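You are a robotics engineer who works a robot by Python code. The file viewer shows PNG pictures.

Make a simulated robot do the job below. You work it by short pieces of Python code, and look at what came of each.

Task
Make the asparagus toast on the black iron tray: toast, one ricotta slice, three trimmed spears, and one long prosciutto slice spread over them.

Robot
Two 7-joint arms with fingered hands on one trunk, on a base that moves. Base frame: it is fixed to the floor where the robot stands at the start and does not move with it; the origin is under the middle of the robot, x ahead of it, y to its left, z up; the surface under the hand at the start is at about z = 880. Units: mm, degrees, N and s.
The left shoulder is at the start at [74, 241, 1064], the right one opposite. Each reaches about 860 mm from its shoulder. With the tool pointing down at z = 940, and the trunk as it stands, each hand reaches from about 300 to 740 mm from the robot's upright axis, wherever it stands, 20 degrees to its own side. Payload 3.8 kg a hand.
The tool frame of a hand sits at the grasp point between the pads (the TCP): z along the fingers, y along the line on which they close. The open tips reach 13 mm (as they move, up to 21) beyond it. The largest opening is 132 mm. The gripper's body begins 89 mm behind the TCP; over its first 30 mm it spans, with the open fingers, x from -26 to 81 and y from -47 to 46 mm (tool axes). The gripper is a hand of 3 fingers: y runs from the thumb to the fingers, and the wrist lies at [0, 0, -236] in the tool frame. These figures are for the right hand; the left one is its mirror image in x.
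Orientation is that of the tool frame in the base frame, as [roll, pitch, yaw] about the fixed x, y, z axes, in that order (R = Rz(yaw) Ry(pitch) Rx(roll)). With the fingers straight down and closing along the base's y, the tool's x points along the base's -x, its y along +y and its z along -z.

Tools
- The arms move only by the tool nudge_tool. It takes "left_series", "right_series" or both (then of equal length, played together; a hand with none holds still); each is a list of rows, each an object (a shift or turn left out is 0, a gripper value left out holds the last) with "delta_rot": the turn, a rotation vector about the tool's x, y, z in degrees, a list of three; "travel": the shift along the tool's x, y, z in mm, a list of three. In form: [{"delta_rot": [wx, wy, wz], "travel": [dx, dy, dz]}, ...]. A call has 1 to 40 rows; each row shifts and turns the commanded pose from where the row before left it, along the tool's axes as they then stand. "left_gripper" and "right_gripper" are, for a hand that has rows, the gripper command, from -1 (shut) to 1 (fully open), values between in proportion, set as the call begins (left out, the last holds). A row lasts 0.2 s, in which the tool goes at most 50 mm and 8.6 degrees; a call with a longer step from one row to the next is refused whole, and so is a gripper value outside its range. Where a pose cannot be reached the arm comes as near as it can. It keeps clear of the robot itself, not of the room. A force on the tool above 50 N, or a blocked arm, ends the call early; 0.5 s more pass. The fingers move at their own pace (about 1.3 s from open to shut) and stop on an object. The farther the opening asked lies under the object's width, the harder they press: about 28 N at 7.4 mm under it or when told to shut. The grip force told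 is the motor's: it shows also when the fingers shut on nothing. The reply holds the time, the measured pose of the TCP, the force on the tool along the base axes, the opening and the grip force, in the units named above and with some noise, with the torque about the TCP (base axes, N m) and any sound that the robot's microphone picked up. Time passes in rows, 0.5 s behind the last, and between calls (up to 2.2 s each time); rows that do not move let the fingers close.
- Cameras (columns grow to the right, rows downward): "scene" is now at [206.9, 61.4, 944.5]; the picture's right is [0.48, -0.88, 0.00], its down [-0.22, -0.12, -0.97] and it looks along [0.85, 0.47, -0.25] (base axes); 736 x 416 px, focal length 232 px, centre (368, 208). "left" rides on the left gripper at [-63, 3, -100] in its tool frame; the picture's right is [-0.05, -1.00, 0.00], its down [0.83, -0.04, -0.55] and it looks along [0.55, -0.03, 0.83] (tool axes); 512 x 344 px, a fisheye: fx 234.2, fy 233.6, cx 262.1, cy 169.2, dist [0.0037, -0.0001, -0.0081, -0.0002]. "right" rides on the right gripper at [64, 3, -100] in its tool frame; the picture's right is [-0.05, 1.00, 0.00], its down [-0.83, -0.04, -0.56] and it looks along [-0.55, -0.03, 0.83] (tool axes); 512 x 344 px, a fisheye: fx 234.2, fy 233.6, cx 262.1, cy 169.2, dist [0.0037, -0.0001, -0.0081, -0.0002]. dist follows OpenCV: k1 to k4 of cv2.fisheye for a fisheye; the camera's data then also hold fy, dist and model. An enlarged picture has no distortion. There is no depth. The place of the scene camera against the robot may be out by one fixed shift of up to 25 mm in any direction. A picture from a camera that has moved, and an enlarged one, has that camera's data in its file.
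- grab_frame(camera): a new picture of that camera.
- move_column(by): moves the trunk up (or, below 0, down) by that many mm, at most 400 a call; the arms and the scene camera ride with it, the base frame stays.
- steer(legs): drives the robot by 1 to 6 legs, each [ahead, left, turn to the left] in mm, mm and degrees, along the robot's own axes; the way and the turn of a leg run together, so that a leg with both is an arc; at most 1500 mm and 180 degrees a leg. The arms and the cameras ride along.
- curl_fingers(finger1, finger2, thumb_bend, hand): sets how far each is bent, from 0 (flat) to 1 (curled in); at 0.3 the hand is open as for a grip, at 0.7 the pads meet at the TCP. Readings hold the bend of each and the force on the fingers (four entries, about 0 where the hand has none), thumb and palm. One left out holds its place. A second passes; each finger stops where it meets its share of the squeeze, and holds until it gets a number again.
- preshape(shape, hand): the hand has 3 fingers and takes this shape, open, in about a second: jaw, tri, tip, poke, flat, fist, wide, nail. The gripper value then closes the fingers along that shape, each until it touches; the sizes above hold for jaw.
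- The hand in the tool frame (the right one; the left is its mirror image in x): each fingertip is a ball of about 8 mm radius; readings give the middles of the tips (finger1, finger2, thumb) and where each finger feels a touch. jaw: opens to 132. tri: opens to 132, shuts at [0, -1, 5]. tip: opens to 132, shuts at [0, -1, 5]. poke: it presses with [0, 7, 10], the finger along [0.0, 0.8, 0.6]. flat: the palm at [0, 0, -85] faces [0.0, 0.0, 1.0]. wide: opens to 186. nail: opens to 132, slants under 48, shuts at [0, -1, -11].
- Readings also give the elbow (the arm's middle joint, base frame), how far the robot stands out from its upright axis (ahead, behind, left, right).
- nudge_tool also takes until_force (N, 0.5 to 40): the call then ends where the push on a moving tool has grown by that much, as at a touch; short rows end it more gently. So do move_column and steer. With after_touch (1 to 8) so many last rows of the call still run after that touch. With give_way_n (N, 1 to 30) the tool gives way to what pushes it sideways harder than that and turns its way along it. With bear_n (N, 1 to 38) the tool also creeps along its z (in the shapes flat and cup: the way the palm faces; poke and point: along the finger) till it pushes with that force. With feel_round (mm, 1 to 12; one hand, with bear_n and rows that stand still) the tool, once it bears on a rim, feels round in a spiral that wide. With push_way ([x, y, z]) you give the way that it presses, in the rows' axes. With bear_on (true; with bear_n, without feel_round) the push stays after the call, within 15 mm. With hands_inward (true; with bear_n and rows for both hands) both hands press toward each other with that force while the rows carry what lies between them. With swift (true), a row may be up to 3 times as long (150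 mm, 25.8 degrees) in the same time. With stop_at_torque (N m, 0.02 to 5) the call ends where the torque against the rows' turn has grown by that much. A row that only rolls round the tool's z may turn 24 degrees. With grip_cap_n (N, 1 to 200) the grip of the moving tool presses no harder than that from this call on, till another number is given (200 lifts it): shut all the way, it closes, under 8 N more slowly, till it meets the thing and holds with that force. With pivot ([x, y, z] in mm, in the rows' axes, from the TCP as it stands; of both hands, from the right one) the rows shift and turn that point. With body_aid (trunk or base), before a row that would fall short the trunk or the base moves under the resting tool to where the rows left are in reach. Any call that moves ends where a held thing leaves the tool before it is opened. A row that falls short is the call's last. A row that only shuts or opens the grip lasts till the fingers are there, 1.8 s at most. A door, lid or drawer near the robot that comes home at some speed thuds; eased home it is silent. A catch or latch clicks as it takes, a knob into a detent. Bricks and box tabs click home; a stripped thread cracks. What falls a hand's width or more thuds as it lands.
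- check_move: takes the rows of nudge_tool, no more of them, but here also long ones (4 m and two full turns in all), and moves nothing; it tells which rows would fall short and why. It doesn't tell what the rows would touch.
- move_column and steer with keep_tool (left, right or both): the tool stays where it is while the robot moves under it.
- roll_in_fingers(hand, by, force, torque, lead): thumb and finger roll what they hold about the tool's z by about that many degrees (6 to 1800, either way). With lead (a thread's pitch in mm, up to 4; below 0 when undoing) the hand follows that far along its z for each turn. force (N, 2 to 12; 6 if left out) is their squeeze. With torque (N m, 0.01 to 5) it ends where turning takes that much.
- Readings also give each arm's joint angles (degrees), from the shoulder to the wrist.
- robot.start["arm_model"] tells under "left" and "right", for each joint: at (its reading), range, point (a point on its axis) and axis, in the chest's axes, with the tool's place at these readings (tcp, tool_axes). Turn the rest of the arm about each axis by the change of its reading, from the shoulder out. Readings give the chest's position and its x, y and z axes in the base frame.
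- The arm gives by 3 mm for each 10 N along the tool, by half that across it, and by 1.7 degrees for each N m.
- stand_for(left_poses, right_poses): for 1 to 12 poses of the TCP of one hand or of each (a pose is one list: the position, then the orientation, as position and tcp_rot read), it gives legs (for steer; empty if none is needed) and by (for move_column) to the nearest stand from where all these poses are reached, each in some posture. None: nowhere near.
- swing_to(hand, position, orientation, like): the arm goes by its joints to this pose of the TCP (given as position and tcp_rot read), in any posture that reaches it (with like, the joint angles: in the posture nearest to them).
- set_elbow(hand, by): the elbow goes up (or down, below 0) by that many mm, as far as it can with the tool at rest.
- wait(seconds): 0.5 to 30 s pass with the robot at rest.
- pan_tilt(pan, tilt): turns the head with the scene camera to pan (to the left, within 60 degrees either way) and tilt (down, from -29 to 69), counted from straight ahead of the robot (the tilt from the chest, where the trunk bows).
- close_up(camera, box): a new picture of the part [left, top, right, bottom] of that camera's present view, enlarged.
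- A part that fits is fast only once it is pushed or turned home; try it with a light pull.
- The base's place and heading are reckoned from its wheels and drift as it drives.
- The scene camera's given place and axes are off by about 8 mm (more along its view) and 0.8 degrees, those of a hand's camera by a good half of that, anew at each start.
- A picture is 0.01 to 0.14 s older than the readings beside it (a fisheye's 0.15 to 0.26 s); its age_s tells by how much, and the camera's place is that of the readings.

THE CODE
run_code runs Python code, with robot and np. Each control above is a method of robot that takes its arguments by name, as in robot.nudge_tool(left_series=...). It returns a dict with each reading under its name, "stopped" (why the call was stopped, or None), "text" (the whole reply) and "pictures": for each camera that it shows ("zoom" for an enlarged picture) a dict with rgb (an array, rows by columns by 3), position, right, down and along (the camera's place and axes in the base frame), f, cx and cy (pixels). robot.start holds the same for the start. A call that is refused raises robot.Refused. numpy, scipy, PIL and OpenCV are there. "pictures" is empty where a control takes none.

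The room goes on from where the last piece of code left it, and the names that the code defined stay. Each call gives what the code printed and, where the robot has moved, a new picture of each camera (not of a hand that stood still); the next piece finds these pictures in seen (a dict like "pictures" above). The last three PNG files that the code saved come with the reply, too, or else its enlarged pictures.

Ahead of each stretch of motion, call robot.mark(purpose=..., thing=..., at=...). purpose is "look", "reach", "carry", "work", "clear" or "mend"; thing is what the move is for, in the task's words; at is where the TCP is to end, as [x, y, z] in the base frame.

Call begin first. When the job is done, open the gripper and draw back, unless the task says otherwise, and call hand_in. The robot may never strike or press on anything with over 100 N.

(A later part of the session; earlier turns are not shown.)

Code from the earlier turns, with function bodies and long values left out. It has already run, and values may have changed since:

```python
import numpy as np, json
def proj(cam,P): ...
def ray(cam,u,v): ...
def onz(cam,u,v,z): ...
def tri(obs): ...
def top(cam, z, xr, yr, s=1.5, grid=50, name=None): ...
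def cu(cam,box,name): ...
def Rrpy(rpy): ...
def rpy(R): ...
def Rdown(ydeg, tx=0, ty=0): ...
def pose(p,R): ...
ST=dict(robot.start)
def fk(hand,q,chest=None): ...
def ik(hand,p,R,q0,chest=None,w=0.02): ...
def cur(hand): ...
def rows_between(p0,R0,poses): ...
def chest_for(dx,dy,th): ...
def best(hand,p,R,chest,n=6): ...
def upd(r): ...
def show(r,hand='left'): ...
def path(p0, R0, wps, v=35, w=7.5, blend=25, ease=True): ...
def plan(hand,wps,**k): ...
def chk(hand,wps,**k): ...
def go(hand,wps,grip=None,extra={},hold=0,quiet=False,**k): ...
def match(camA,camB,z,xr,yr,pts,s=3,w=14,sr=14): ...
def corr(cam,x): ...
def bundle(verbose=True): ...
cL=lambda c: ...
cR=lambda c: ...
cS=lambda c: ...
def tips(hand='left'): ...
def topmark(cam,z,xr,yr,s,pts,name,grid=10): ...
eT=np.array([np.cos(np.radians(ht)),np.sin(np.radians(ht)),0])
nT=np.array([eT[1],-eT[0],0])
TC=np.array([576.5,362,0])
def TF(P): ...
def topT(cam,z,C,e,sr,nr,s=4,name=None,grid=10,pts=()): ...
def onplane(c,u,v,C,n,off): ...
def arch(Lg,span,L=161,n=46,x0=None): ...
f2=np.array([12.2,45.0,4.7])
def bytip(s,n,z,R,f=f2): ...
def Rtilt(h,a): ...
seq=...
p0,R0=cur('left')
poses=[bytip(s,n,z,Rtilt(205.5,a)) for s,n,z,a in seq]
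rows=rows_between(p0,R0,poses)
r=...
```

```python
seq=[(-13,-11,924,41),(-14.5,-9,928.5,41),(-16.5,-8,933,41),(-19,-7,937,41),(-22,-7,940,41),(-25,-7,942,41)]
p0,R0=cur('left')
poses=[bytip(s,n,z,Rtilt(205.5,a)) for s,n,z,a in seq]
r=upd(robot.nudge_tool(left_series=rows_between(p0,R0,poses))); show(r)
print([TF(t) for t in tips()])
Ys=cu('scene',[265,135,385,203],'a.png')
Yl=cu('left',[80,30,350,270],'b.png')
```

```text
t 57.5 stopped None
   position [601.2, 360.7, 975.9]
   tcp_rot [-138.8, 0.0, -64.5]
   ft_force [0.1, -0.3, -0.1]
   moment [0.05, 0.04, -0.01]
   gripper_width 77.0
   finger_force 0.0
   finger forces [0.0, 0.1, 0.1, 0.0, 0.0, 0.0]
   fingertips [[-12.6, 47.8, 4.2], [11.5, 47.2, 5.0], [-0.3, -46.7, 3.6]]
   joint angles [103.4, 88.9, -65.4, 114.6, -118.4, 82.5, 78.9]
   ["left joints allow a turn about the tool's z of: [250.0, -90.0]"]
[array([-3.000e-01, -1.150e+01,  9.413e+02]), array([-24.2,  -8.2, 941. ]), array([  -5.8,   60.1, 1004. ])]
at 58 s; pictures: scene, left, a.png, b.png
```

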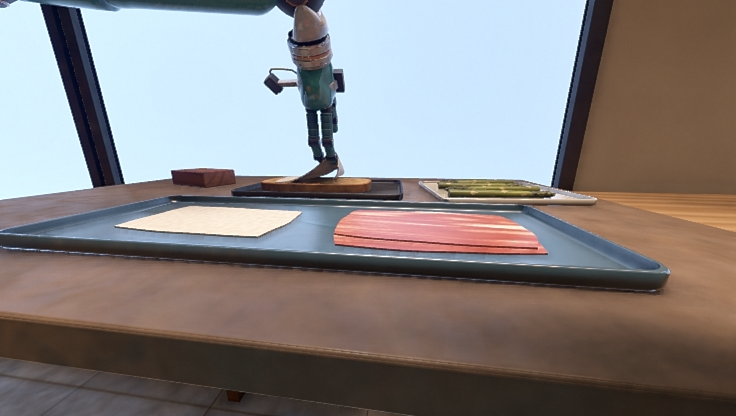

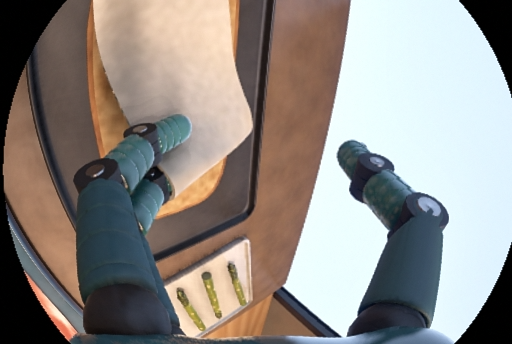

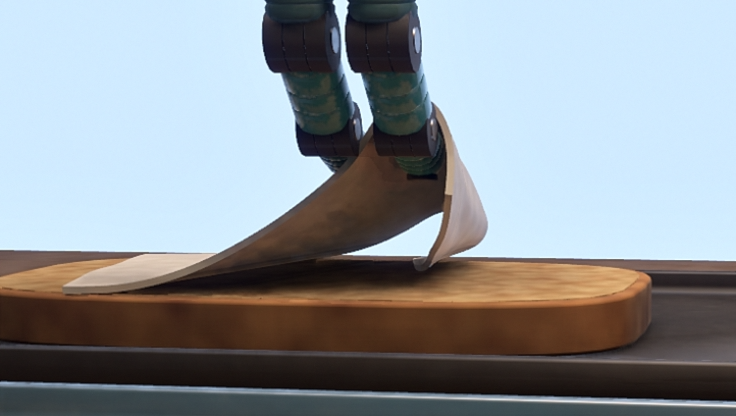

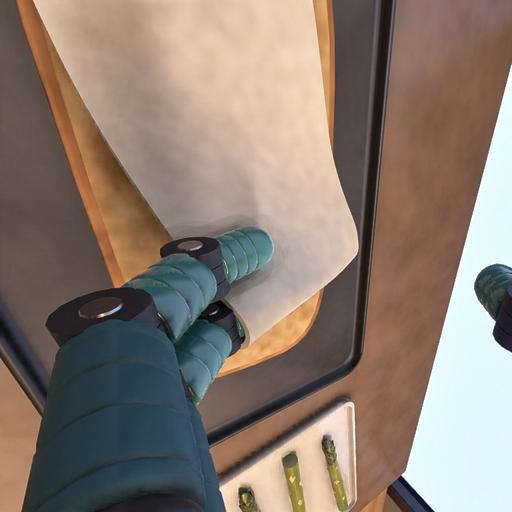

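```python
print(TF(onz(cS(Ys),63,287,903)),TF(onplane(cS(Ys),63,287,TC,nT,-42)))
seq=[(-23,-7,945,43),(-20,-7,949,45.5),(-17,-7,953,48),(-15,-7,956,49)]
p0,R0=cur('left')
poses=[bytip(s,n,z,Rtilt(204,a)) for s,n,z,a in seq]
r=upd(robot.nudge_tool(left_series=rows_between(p0,R0,poses))); show(r)
print([TF(t) for t in tips()])
Ys=cu('scene',[265,130,385,198],'a.png')
Yl=cu('left',[50,10,330,270],'b.png')
```

```text
[ 80.3 -44.3 903. ] [ 81.7 -42.  902.7]
t 58.9 stopped None
   position [592.5, 368.8, 992.2]
   tcp_rot [-131.2, 0.2, -66.3]
   ft_force [-0.7, -0.1, -0.7]
   moment [-0.03, 0.02, -0.02]
   gripper_width 77.0
   finger_force 0.1
   finger forces [0.1, 0.1, 0.0, 0.0, 0.0, 0.0]
   fingertips [[-12.6, 47.8, 4.2], [11.5, 47.2, 5.0], [-0.3, -46.7, 3.6]]
   joint angles [101.7, 93.3, -64.7, 121.5, -125.5, 80.1, 81.9]
   ["left joints allow a turn about the tool's z of: [260.0, -90.0]"]
[array([ 11.8, -11.7, 953.5]), array([-12.2,  -9.2, 953.4]), array([   3.3,   50.7, 1025. ])]
at 59 s; pictures: scene, left, a.png, b.png
```

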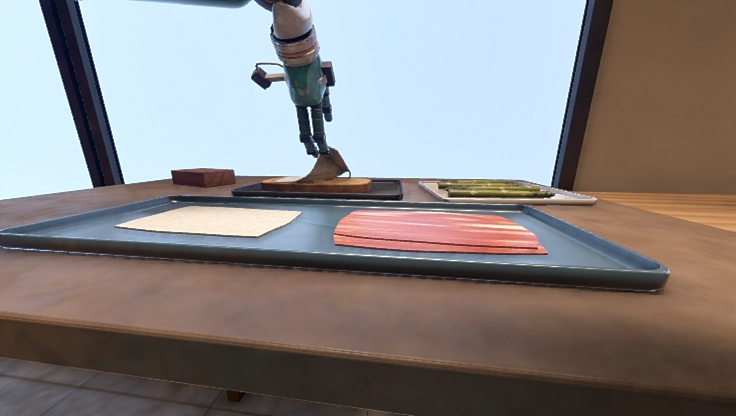

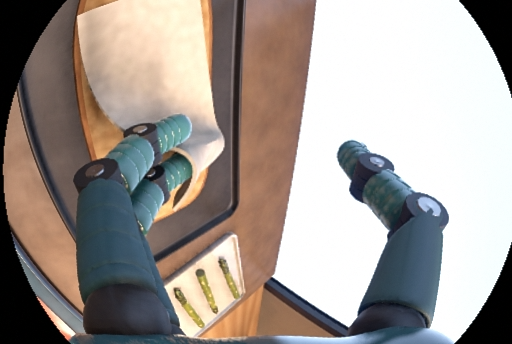

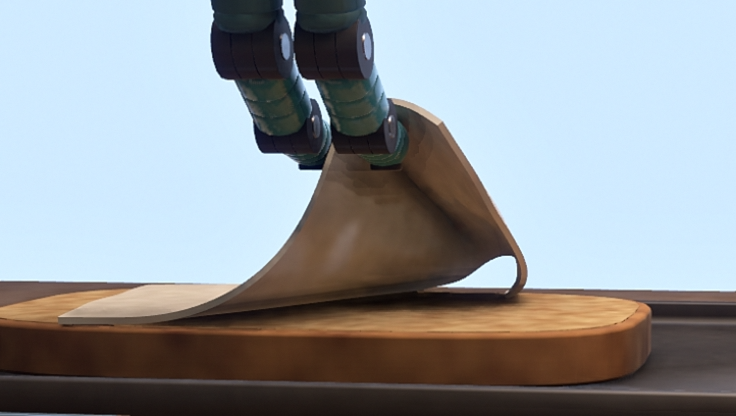

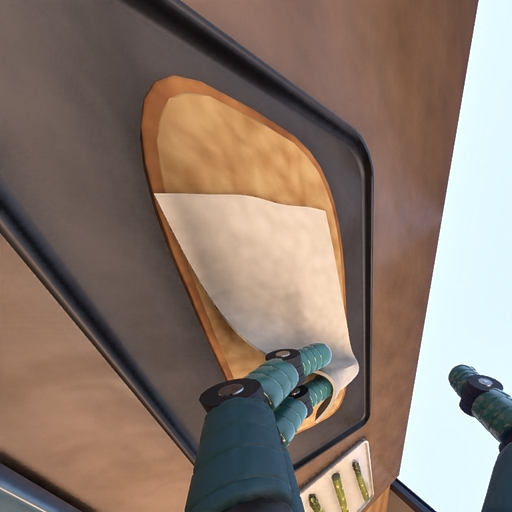

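```python
Yl2=cu('left',[130,100,250,220],'a.png')
Ys2=cu('scene',[305,140,365,190],'b.png')
Yr=cu('right',[330,150,430,250],'c.png')
for nm,o in dict(ln=[(cL(Yl),155,193),(cS(Ys),58,318)],lf=[(cL(Yl),325,210),(cS(Ys),150,284)],rn=[(cL(Yl),318,417),(cS(Ys),442,122)]).items():
    P,e=tri(o); print(nm,TF(P),np.round(e,1), TF(onz(o[0][0],*o[0][1:],903)))
for n in (30,40,50): print(TF(onplane(cS(Ys),507,293,TC,nT,n)))
```

```text
ln [ 77.  -50.5 903.7] [1. 1.] [ 76.3 -49.9 903. ]
lf [ 91.   32.8 904.7] [0.4 0.4] [ 91.1  34.1 903. ]
rn [-32.8 -19.3 959.9] [1.4 1.4] [-81.9   7.5 903. ]
[-40.4  30.  904.1]
[-37.9  40.  902.9]
[-35.4  50.  901.7]
at 59 s; pictures: a.png, b.png, c.png
```

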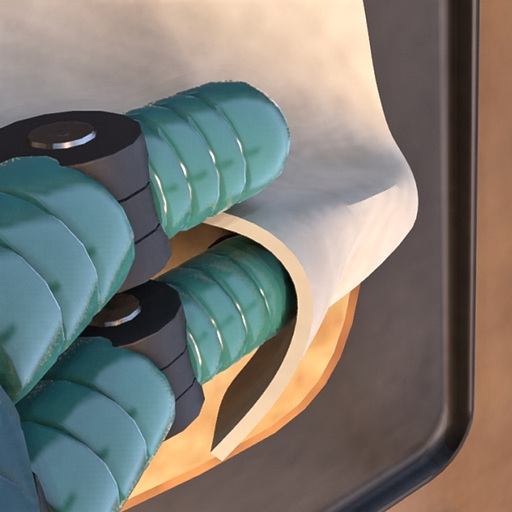

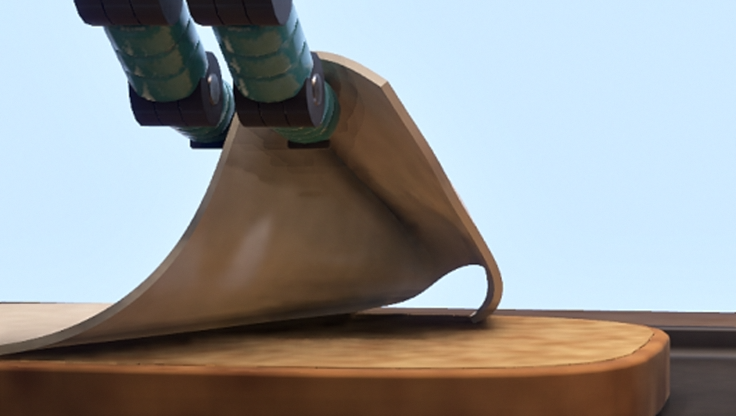

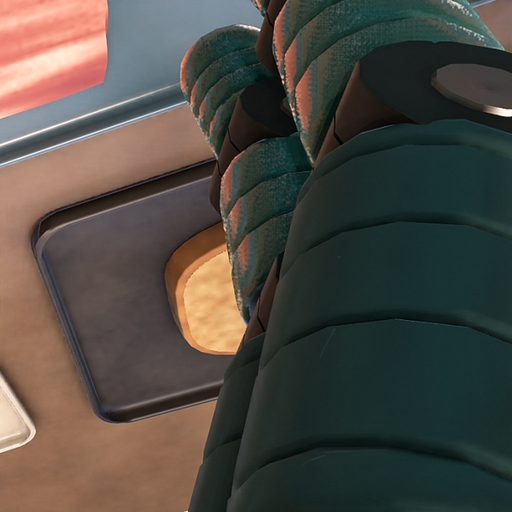

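```python
seq=[(-16,-9.5,951,48.5),(-22,-11,946.5,48),(-29,-13,941,47),(-36,-15.5,935,46),(-42,-18,929,45),(-47,-21,924,44),(-51,-24,920,43)]
p0,R0=cur('left')
poses=[bytip(s,n,z,Rtilt(203,a)) for s,n,z,a in seq]
r=upd(robot.nudge_tool(left_series=rows_between(p0,R0,poses))); show(r)
print([TF(t) for t in tips()])
Ys=cu('scene',[265,135,385,203],'a.png')
Yl=cu('left',[70,10,350,270],'b.png')
```

```text
t 61.1 stopped None
   position [594.5, 327.9, 953.8]
   tcp_rot [-137.0, -0.2, -66.8]
   ft_force [-0.4, 0.7, -0.7]
   moment [0.03, 0.01, -0.03]
   gripper_width 77.0
   finger_force 0.1
   finger forces [0.0, 0.0, 0.0, 0.1, 0.1, 0.0]
   fingertips [[-12.6, 47.8, 4.2], [11.5, 47.2, 5.0], [-0.3, -46.7, 3.6]]
   joint angles [104.8, 86.7, -69.4, 119.5, -122.9, 82.2, 85.1]
   ["left joints allow a turn about the tool's z of: [260.0, -90.0]"]
[array([-27.5, -27.5, 918.1]), array([-51.5, -25.2, 918. ]), array([-35.8,  41.8, 983. ])]
at 61 s; pictures: scene, left, a.png, b.png
```

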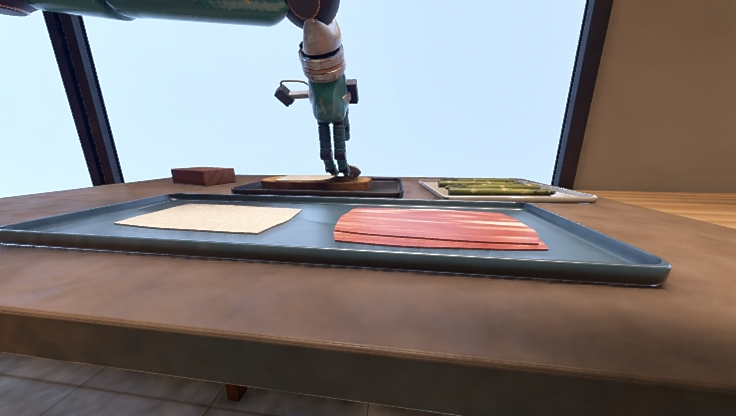

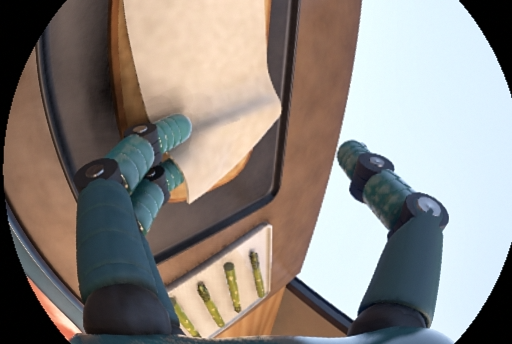

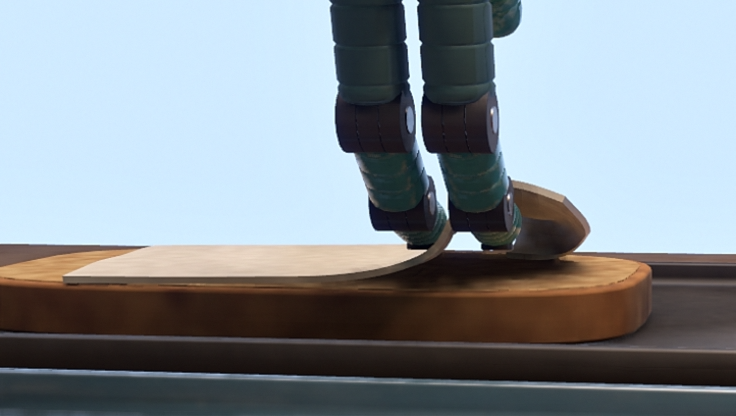

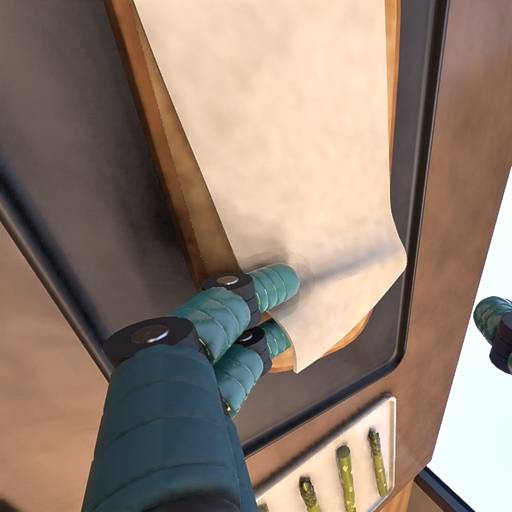

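```python
Ys2=cu('scene',[320,150,380,195],'a.png')
Yl3=cu('left',[60,0,300,230],'b.png')
topT(cL(Yl3),903,TC,eT,(-130,130),(-80,80),name='c.png',pts=tips());
Yr=cu('right',[330,160,430,260],'b.png')
print(TF(tri([(cL(Yl),295,373),(cS(Ys),565,197)])[0]))
```

```text
[-71.8 -28.2 926.7]
at 61 s; pictures: a.png, c.png, b.png
```

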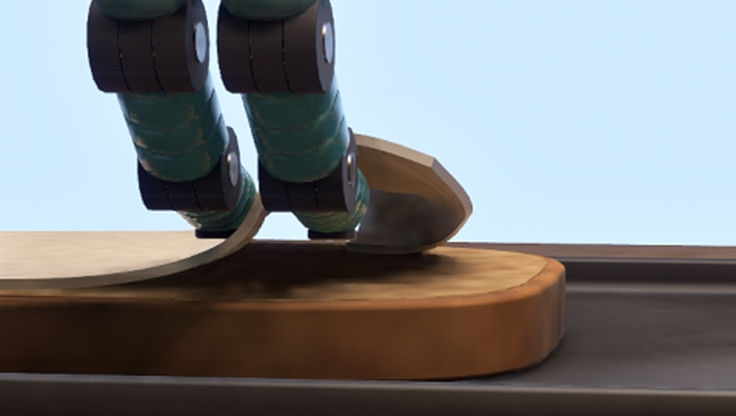

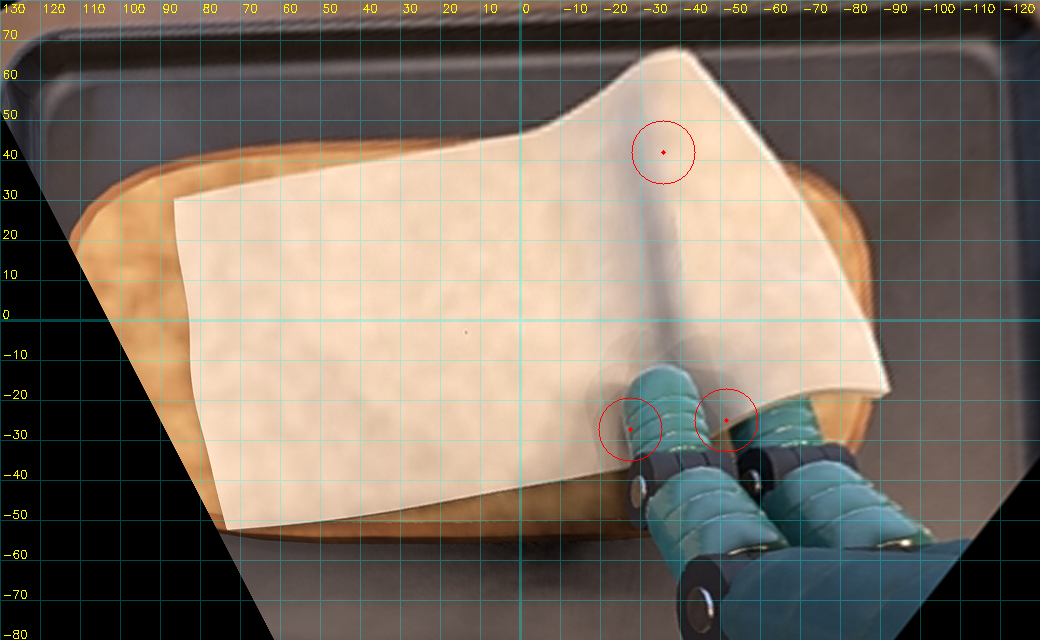

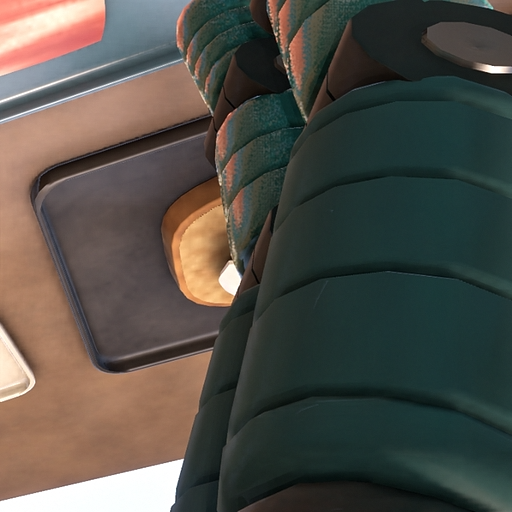

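```python
seq=[(-53,-24,918,43,207),(-55,-21,917,43,214),(-57,-17,916,43,221),(-59,-12,915,43,228),(-60,-7,914.5,43,235),(-60,-1,914,43,241),(-58,5,914,43,244),(-55,10,914,43,244),(-53,13,914.5,43,244)]
p0,R0=cur('left')
poses=[bytip(s,n,z,Rtilt(h,a),np.array([11.5,47.2,5.0])) for s,n,z,a,h in seq]
rows=rows_between(p0,R0,poses)
r=robot.check_move(left_series=rows); print(r['text'])
if 'every row' in r['text']:
    r=upd(robot.curl_fingers(hand='left',finger1=0.7)); show(r); print(ST['left_bend'])
    r=upd(robot.nudge_tool(left_series=rows)); show(r)
    print([TF(t) for t in tips()])
    Ys=cu('scene',[285,135,405,203],'a.png')
    Yl=cu('left',[70,10,350,270],'b.png')
```

```text
every row is in reach
left fingertips at the last pose, as now bent (base frame): [[586.0, 327.0, 915.0], [607.0, 316.0, 915.0], [626.0, 383.0, 980.0]]
t 62.0 stopped None
   position [594.3, 327.7, 954.3]
   tcp_rot [-137.0, -0.3, -66.9]
   ft_force [-0.6, -0.4, -0.2]
   moment [0.0, 0.0, 0.0]
   gripper_width 76.1
   finger_force 0.0
   finger forces [0.0, 0.1, 0.1, 0.1, 0.1, 0.1]
   fingertips [[-11.1, 43.2, 6.6], [11.5, 47.2, 5.0], [-0.3, -46.7, 3.6]]
   joint angles [104.8, 86.7, -69.3, 119.6, -122.8, 82.2, 85.1]
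   []
[0.49, 0.47, 0.47]
t 64.3 stopped None
   position [609.2, 350.1, 950.5]
   tcp_rot [-137.1, 0.0, -26.1]
   ft_force [0.0, -0.4, 1.2]
   moment [0.01, 0.01, 0.02]
   gripper_width 65.1
   finger_force 0.0
   finger forces [0.0, 0.1, 0.0, 0.1, 0.1, 0.0]
   fingertips [[-11.6, 31.7, 6.2], [11.5, 47.2, 5.0], [-0.3, -46.7, 3.6]]
   joint angles [113.8, 68.4, -79.3, 97.3, -119.5, 106.3, 113.3]
   ["left joints allow a turn about the tool's z of: [290.0, -60.0]"]
[array([-27.2,   4.9, 924.4]), array([-52.3,  12.2, 914.7]), array([  3.3,  52.9, 979.7])]
at 64 s; pictures: scene, left, a.png, b.png
```

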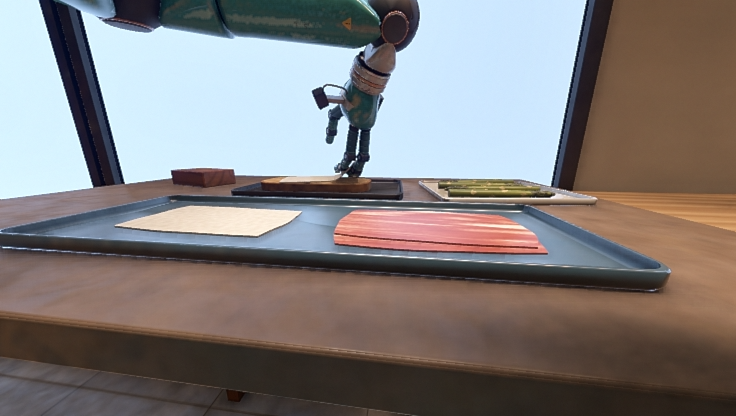

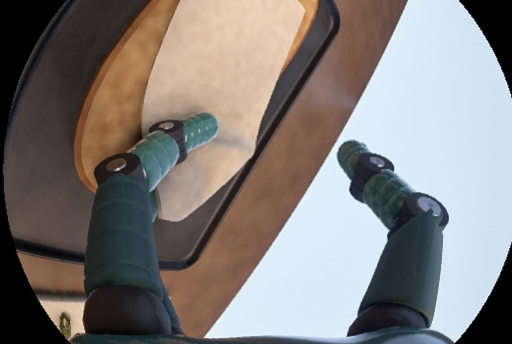

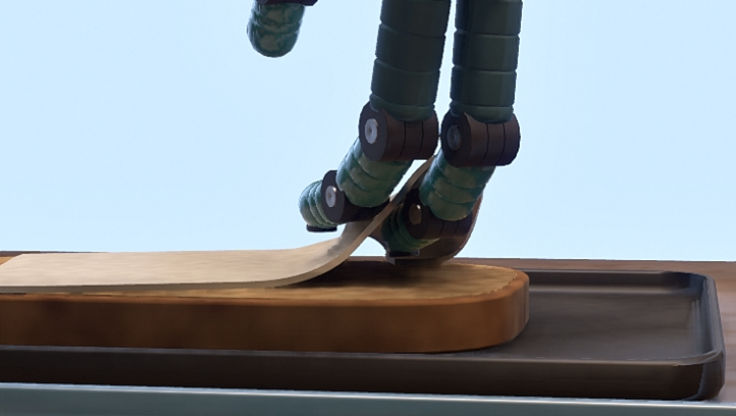

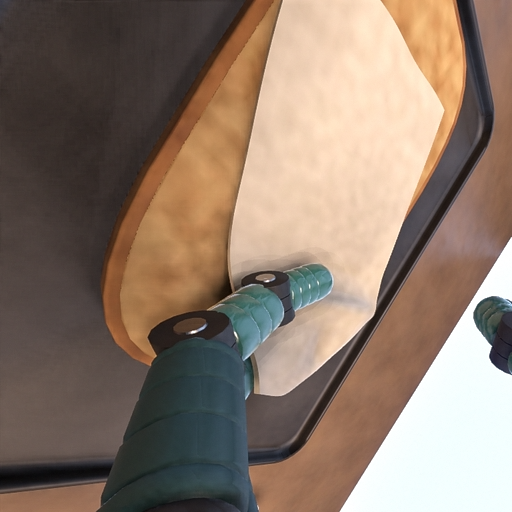

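```python
r=upd(robot.grab_frame(camera='left')); 
Ys2=cu('scene',[320,150,380,195],'a.png')
Yl3=cu('left',[90,0,350,260],'b.png')
topT(cL(Yl3),902,TC,eT,(-130,130),(-70,100),name='c.png',pts=tips());
print(TF(cL(Yl3)['position']),ST['left_bend'],ST['left_fingertips'])
```

```text
[ -32.6  -64.4 1019.9] [0.55, 0.47, 0.47] [[-11.6, 31.7, 6.2], [11.5, 47.2, 5.0], [-0.3, -46.7, 3.6]]
at 64 s; pictures: a.png, b.png, c.png
```

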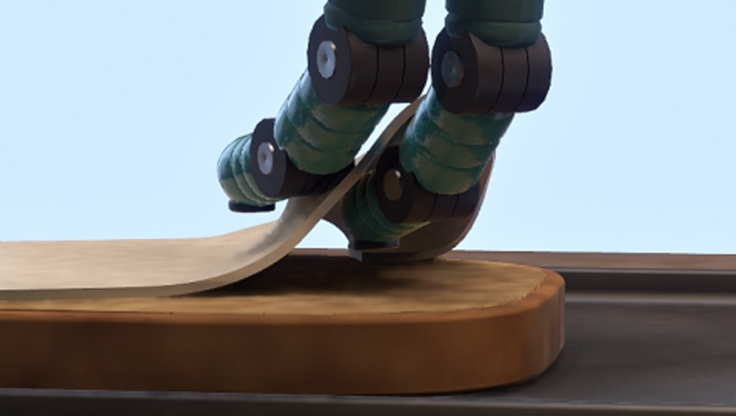

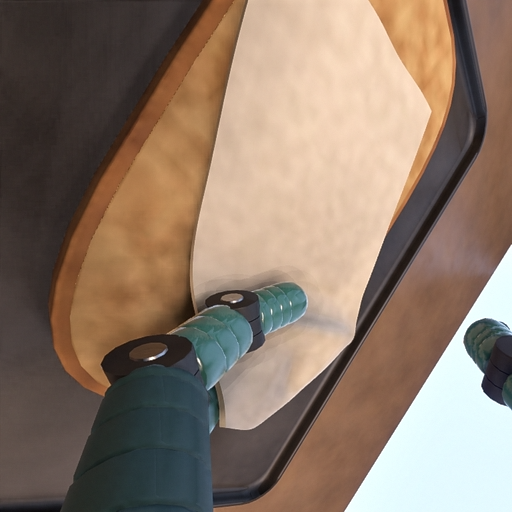

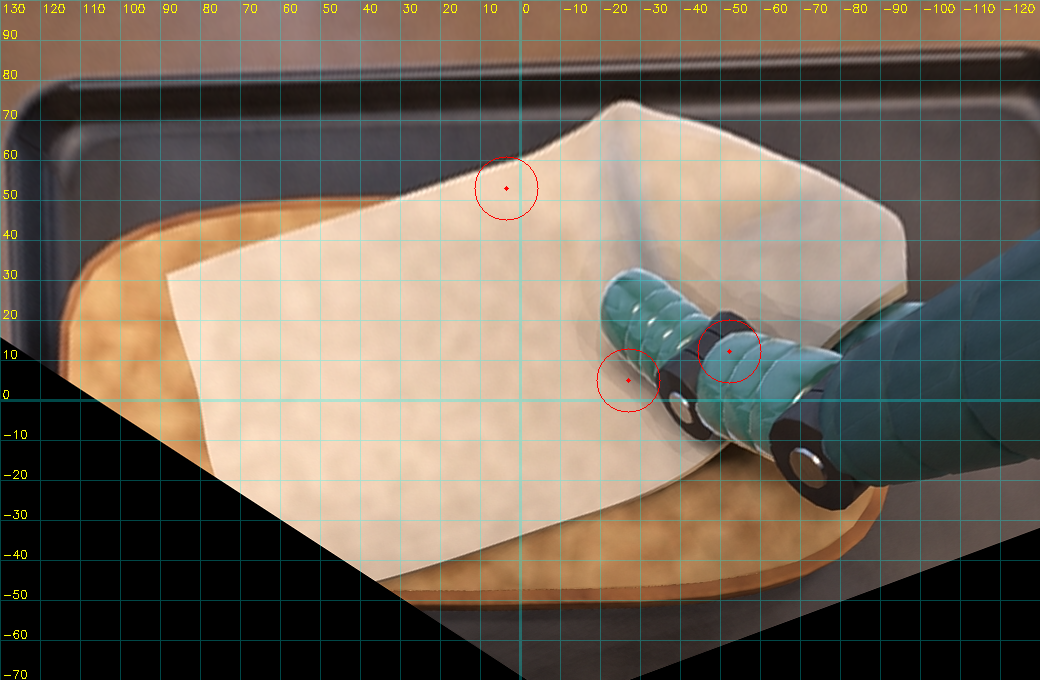

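```python
f2=np.array([11.5,47.2,5.0])
seq=[(-52,14,917.5,45,243),(-51,16.5,922,48,241),(-50,19,926.5,51,239),(-49,21.5,930,54,237),(-48,23,932,56,236)]
p0,R0=cur('left')
poses=[bytip(s,n,z,Rtilt(h,a),f2) for s,n,z,a,h in seq]
rows=rows_between(p0,R0,poses)
r=robot.check_move(left_series=rows); print(r['text'])
if 'every row' in r['text']:
    r=upd(robot.nudge_tool(left_series=rows)); show(r)
    print([TF(t) for t in tips()])
    Ys=cu('scene',[300,140,390,196],'a.png')
    Yl=cu('left',[70,10,350,270],'b.png')
```

```text
every row is in reach
left fingertips at the last pose, as now bent (base frame): [[602.0, 345.0, 944.0], [616.0, 324.0, 933.0], [635.0, 373.0, 1011.0]]
t 65.8 stopped None
   position [617.7, 349.2, 975.6]
   tcp_rot [-124.1, -0.1, -33.9]
   ft_force [0.1, -0.5, -0.2]
   moment [-0.05, -0.03, -0.01]
   gripper_width 57.6
   finger_force 0.1
   finger forces [0.1, 0.1, 0.0, 0.0, 0.0, 0.0]
   fingertips [[-11.6, 23.7, 6.3], [11.5, 47.2, 5.0], [-0.3, -46.7, 3.6]]
   joint angles [115.5, 69.2, -83.5, 105.2, -131.6, 107.3, 112.1]
   ["left joints allow a turn about the tool's z of: [300.0, -70.0]"]
[array([-21.5,  21. , 952.4]), array([-48.6,  23.1, 933.7]), array([  -8.6,   57.7, 1012.3])]
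at 66 s; pictures: scene, left, a.png, b.png
```

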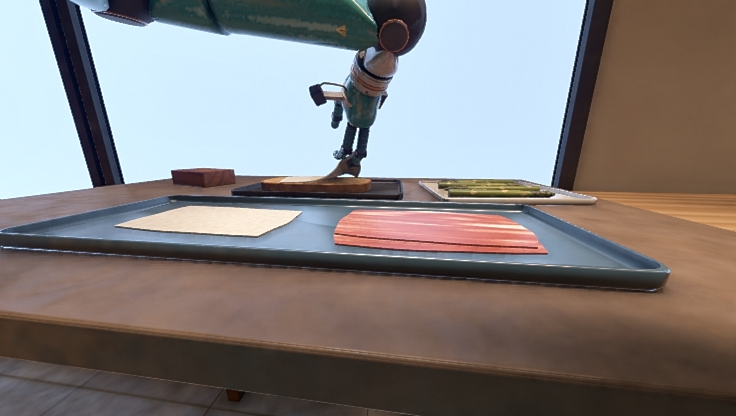

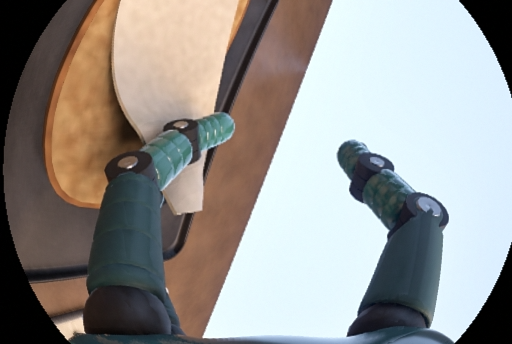

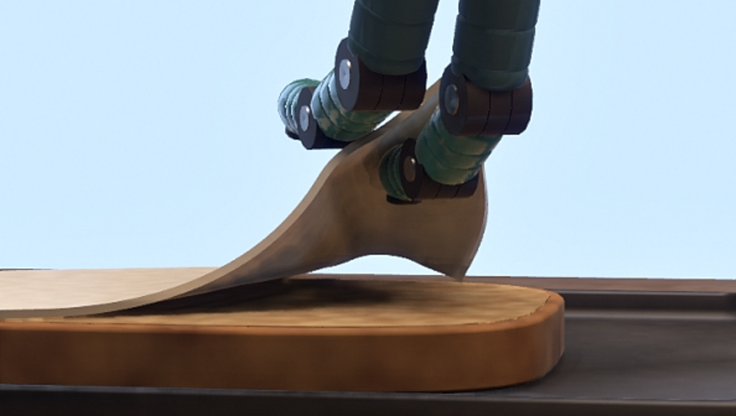

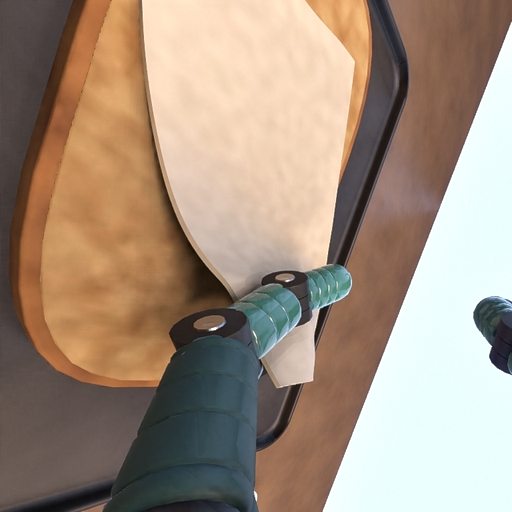

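```python
p0,R0=cur('left')
dd=-12*nT-3*eT+np.array([0,0,-11.])
poses=[(p0+dd*k,R0) for k in (0.35,0.7,1.0,1.0,1.0)]
r=upd(robot.nudge_tool(left_series=rows_between(p0,R0,poses),left_gripper=-1,grip_cap_n=8)); show(r)
print([TF(t) for t in tips()])
Ys=cu('scene',[275,130,395,198],'a.png')
Yl=cu('left',[70,10,350,270],'b.png')
```

```text
t 67.4 stopped None
   position [608.2, 341.0, 962.5]
   tcp_rot [-124.1, 0.0, -33.9]
   ft_force [0.0, 0.6, -0.2]
   moment [0.01, -0.02, -0.01]
   gripper_width 23.3
   finger_force 0.0
   finger forces [0.0, 0.0, 0.0, 0.1, 0.1, 0.0]
   fingertips [[-12.1, 0.0, 6.3], [11.2, 29.0, 4.6], [0.6, -26.5, 4.5]]
   joint angles [117.3, 68.8, -87.7, 107.5, -130.0, 106.9, 116.2]
   ["left joints allow a turn about the tool's z of: [300.0, -60.0]"]
[array([-17.7,  19.7, 959. ]), array([-47. ,  19.1, 935.9]), array([-20.1,  38. , 981.9])]
at 68 s; pictures: scene, left, a.png, b.png
```

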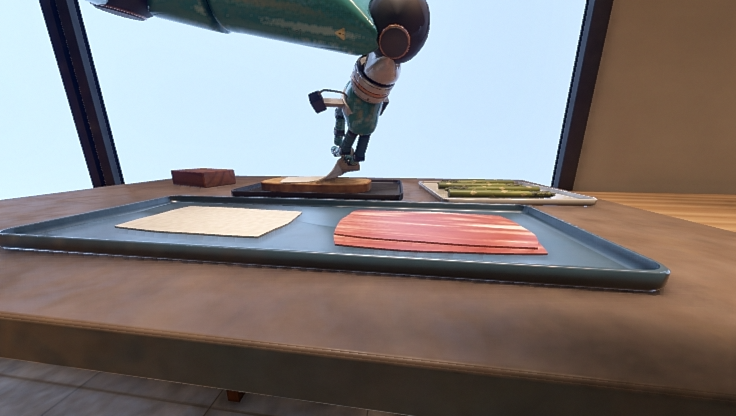

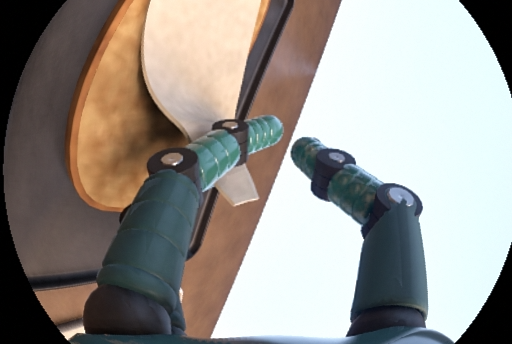

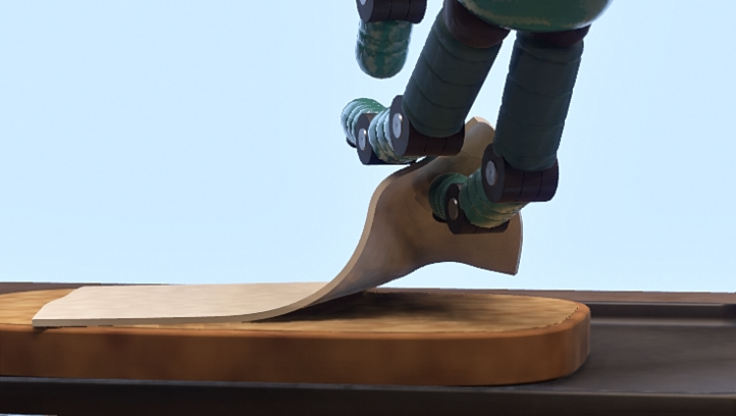

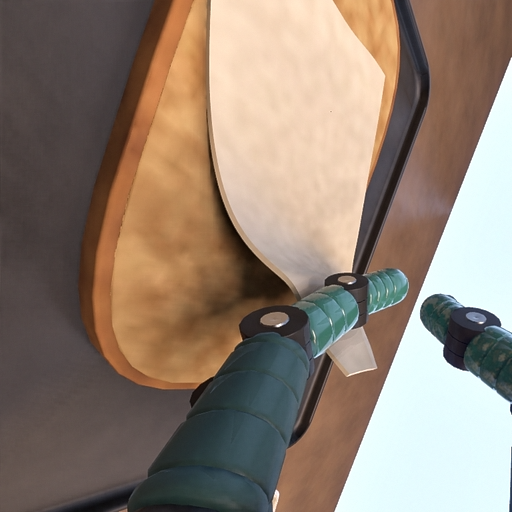

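```python
r=upd(robot.wait(seconds=0.5)); show(r); print(ST['left_bend'])
print([TF(t) for t in tips()])
Ys=cu('scene',[275,125,395,198],'a.png')
Yl=cu('left',[70,10,350,270],'b.png')
Yr=cu('right',[330,160,450,280],'c.png')
```

```text
t 70.1 stopped None
   position [608.2, 341.0, 962.6]
   tcp_rot [-124.1, 0.0, -33.9]
   ft_force [0.0, -0.3, -0.1]
   moment [0.0, 0.01, -0.01]
   gripper_width 0.1
   finger_force 7.8
   finger forces [0.0, 0.1, 0.1, 0.1, 0.0, 0.0]
   fingertips [[-12.4, 2.2, 6.3], [10.9, 7.3, 6.3], [-0.2, -4.1, 5.0]]
   joint angles [117.3, 68.9, -87.7, 107.4, -130.0, 106.9, 116.2]
   []
[0.72, 0.7, 0.7]
[array([-18.2,  18.5, 957.2]), array([-38.7,  29.9, 953. ]), array([-26.6,  27.7, 963.2])]
at 70 s; pictures: scene, left, a.png, b.png, c.png
```

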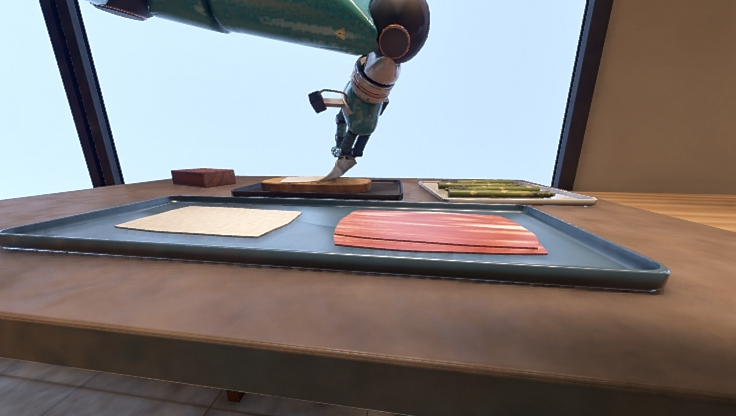

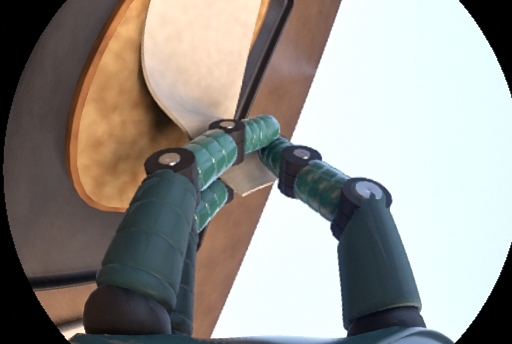

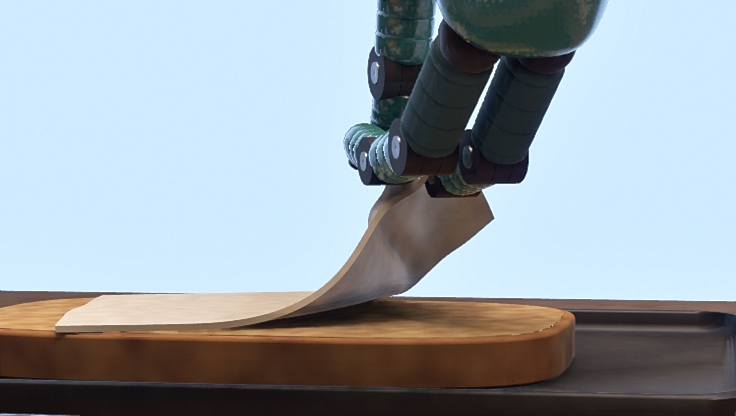

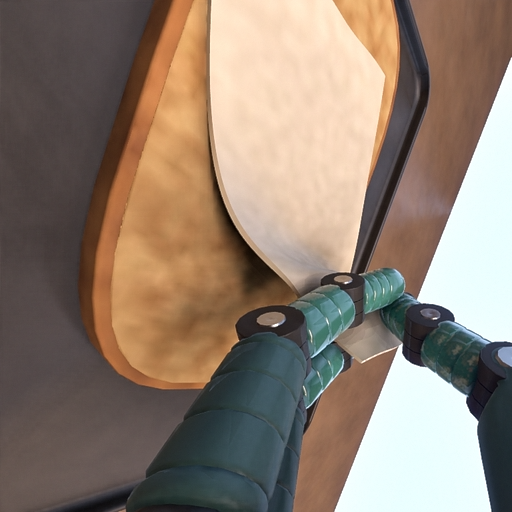

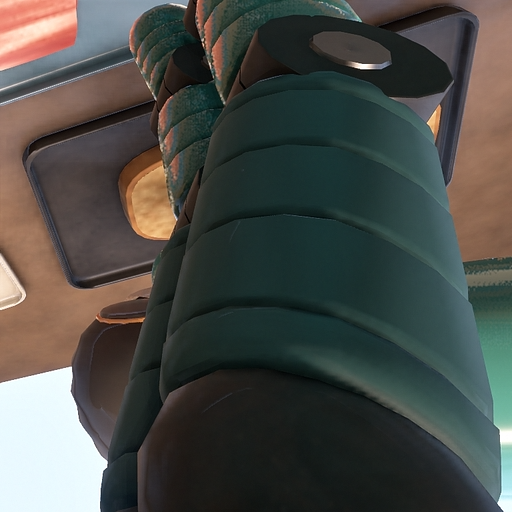

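```python
Yl3=cu('left',[60,0,330,200],'a.png')
topT(cL(Yl3),902,TC,eT,(-130,130),(-70,100),name='b.png',pts=tips());
P,e=tri([(cL(Yl),385,75),(cS(Ys),102,295)]); print('lf',TF(P),e,TF(onz(cL(Yl),385,75,903)))
print('ln',[TF(onplane(cS(Ys),56,326,TC,nT,n)) for n in (-45,-55)])
print('rf',[TF(onplane(cS(Ys),494,218,TC,nT,n)) for n in (60,70,80)])
print('rn',[TF(onz(cL(Yl),360,363,z)) for z in (960,970,980)])
```

```text
lf [ 90.7  30.5 903.2] [2.1240920130198817, 2.124092013020139] [ 88.   30.4 903. ]
ln [array([ 69.7, -45. , 902.9]), array([ 64. , -55. , 904.3])]
rf [array([-54.6,  60. , 932.8]), array([-52.5,  70. , 932.3]), array([-50.4,  80. , 931.7])]
rn [array([-55.1,  18.4, 960. ]), array([-5.14e+01,  3.00e-01,  9.70e+02]), array([-47.8, -17.8, 980. ])]
at 70 s; pictures: a.png, b.png
```

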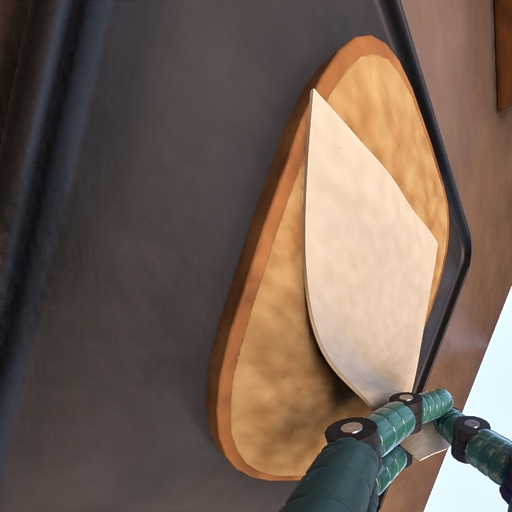

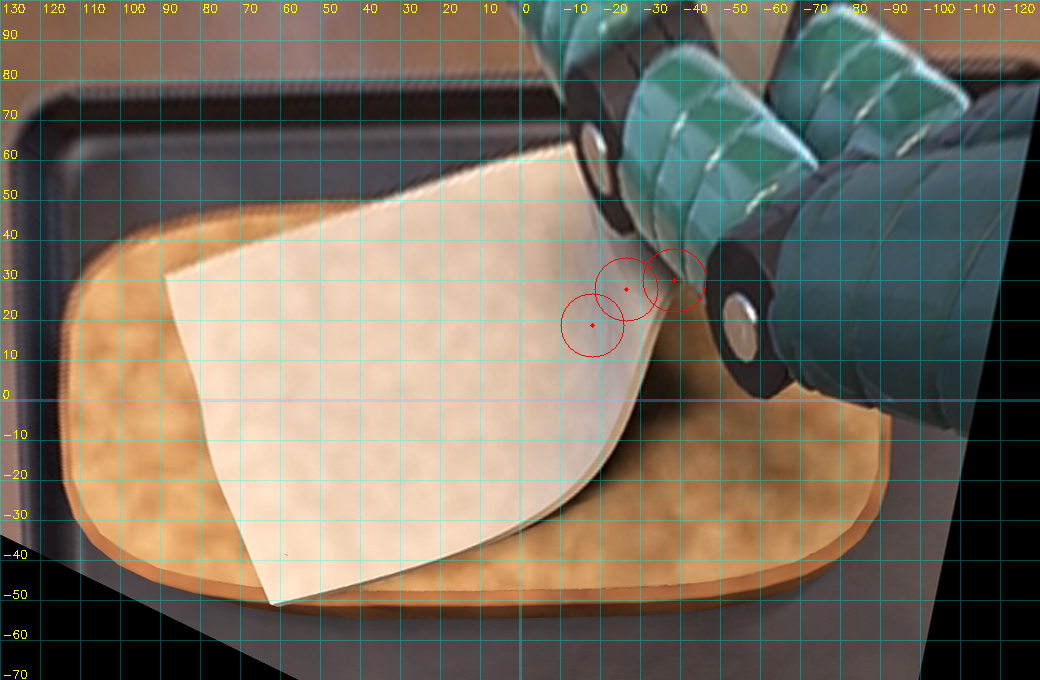

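```python
gp=np.array([5.4,1.6,5.6])
robot.mark(purpose='carry',thing='ricotta slice',at=[float(a) for a in TC-50*eT-8*nT+[0,0,925]])
seq=[(-29,27,965,56,235),(-19,22,980,56,233),(-5,16,997,56,230),(12,10,1013,56,227),(30,4,1028,56,224),(47,0,1040,56,221),(62,-3,1048,56,219),(70,-5,1050,56,218)]
p0,R0=cur('left')
poses=[bytip(s,n,z,Rtilt(h,a),gp) for s,n,z,a,h in seq]
rows=rows_between(p0,R0,poses)
r=robot.check_move(left_series=rows); print(r['text'])
if 'every row' in r['text']:
    r=upd(robot.nudge_tool(left_series=rows)); show(r)
    print([TF(t) for t in tips()])
    Ys=cu('scene',[200,70,420,210],'a.png')
    Yl=cu('left',[60,10,340,270],'b.png')
    Yr=cu('right',[330,120,480,270],'c.png')
```

```text
every row is in reach
left fingertips at the last pose, as now bent (base frame): [[537.0, 440.0, 1051.0], [549.0, 420.0, 1046.0], [546.0, 433.0, 1056.0]]
t 72.0 stopped None
   position [539.6, 428.4, 1055.7]
   tcp_rot [-123.8, 0.0, -52.3]
   ft_force [0.4, -1.0, -0.5]
   moment [0.0, -0.03, 0.04]
   gripper_width 0.1
   finger_force 8.2
   finger forces [0.0, 0.0, 0.0, 0.1, 0.0, 0.0]
   fingertips [[-12.4, 2.2, 6.3], [10.9, 7.3, 6.3], [-0.2, -4.1, 5.0]]
   joint angles [121.8, 102.5, -80.5, 128.4, -126.3, 90.4, 90.6]
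   ["left joints allow a turn about the tool's z of: [260.0, -80.0]"]
[array([  88. ,  -11.9, 1050.4]), array([  65. ,   -7.5, 1046.1]), array([  77.2,   -5.9, 1056.3])]
at 72 s; pictures: scene, left, a.png, b.png, c.png
```

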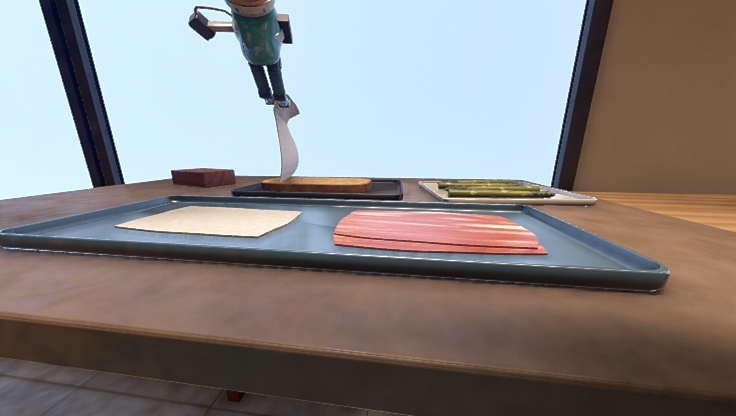

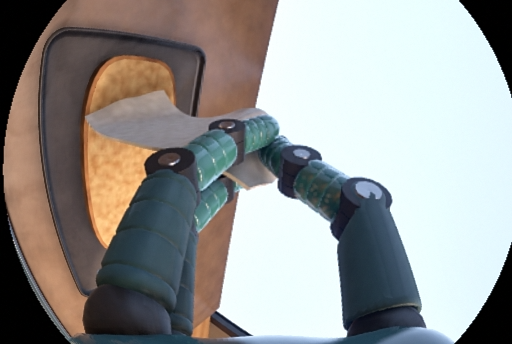

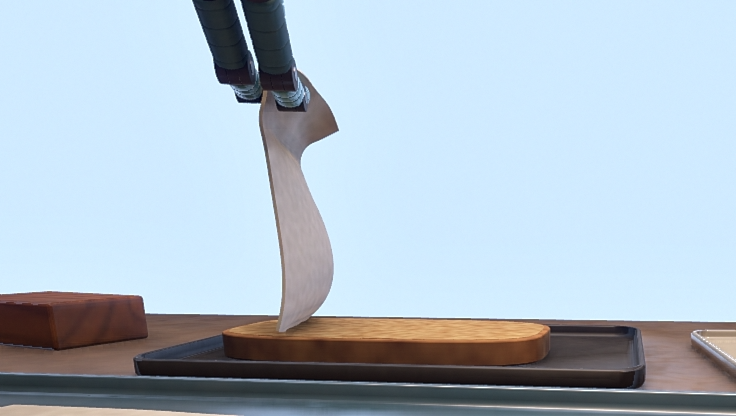

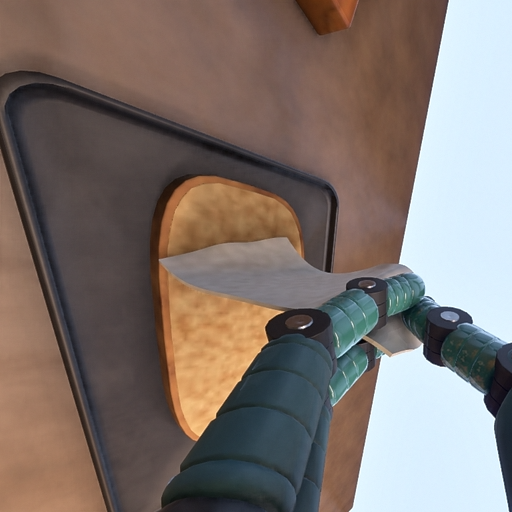

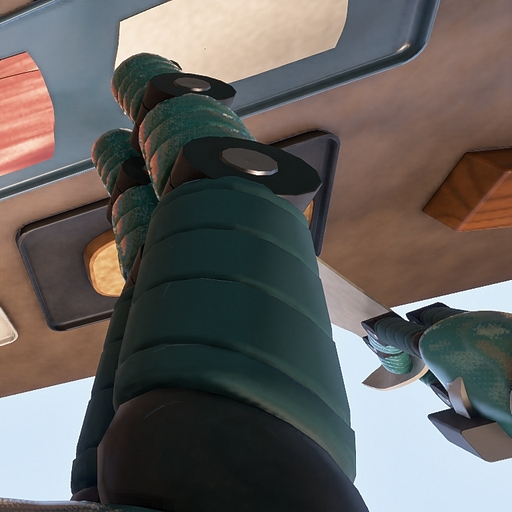

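```python
Ys2=cu('scene',[255,140,335,190],'a.png')
Yl2=cu('left',[70,60,200,170],'b.png')
P,e=tri([(cL(Yl),160,261),(cS(Ys),280,331)]); print('near',TF(P),e)
for z in (903,910,915,920,930):
    P=onz(cL(Yl),286,237,z); print(z,TF(P),proj(cS(Ys2),P).round(), TF(onz(cL(Yl),160,261,z)),proj(cS(Ys2),onz(cL(Yl),160,261,z)).round())
topT(cL(Yl),900,TC,eT,(-130,130),(-80,80),name='c.png');
```

```text
near [ 65.3 -52.4 905.3] [0.3092181683025221, 0.3092181683026788]
903 [ 90.6  28.1 903. ] [316. 312.] [ 65.2 -51.9 903. ] [248. 355.]
910 [ 91.1  23.3 910. ] [303. 287.] [ 66.5 -53.9 910. ] [235. 324.]
915 [ 91.4  19.8 915. ] [294. 268.] [ 67.4 -55.4 915. ] [225. 302.]
920 [ 91.7  16.4 920. ] [284. 250.] [ 68.4 -56.8 920. ] [215. 279.]
930 [ 92.4   9.5 930. ] [264. 211.] [ 70.3 -59.7 930. ] [195. 233.]
at 72 s; pictures: a.png, b.png, c.png
```

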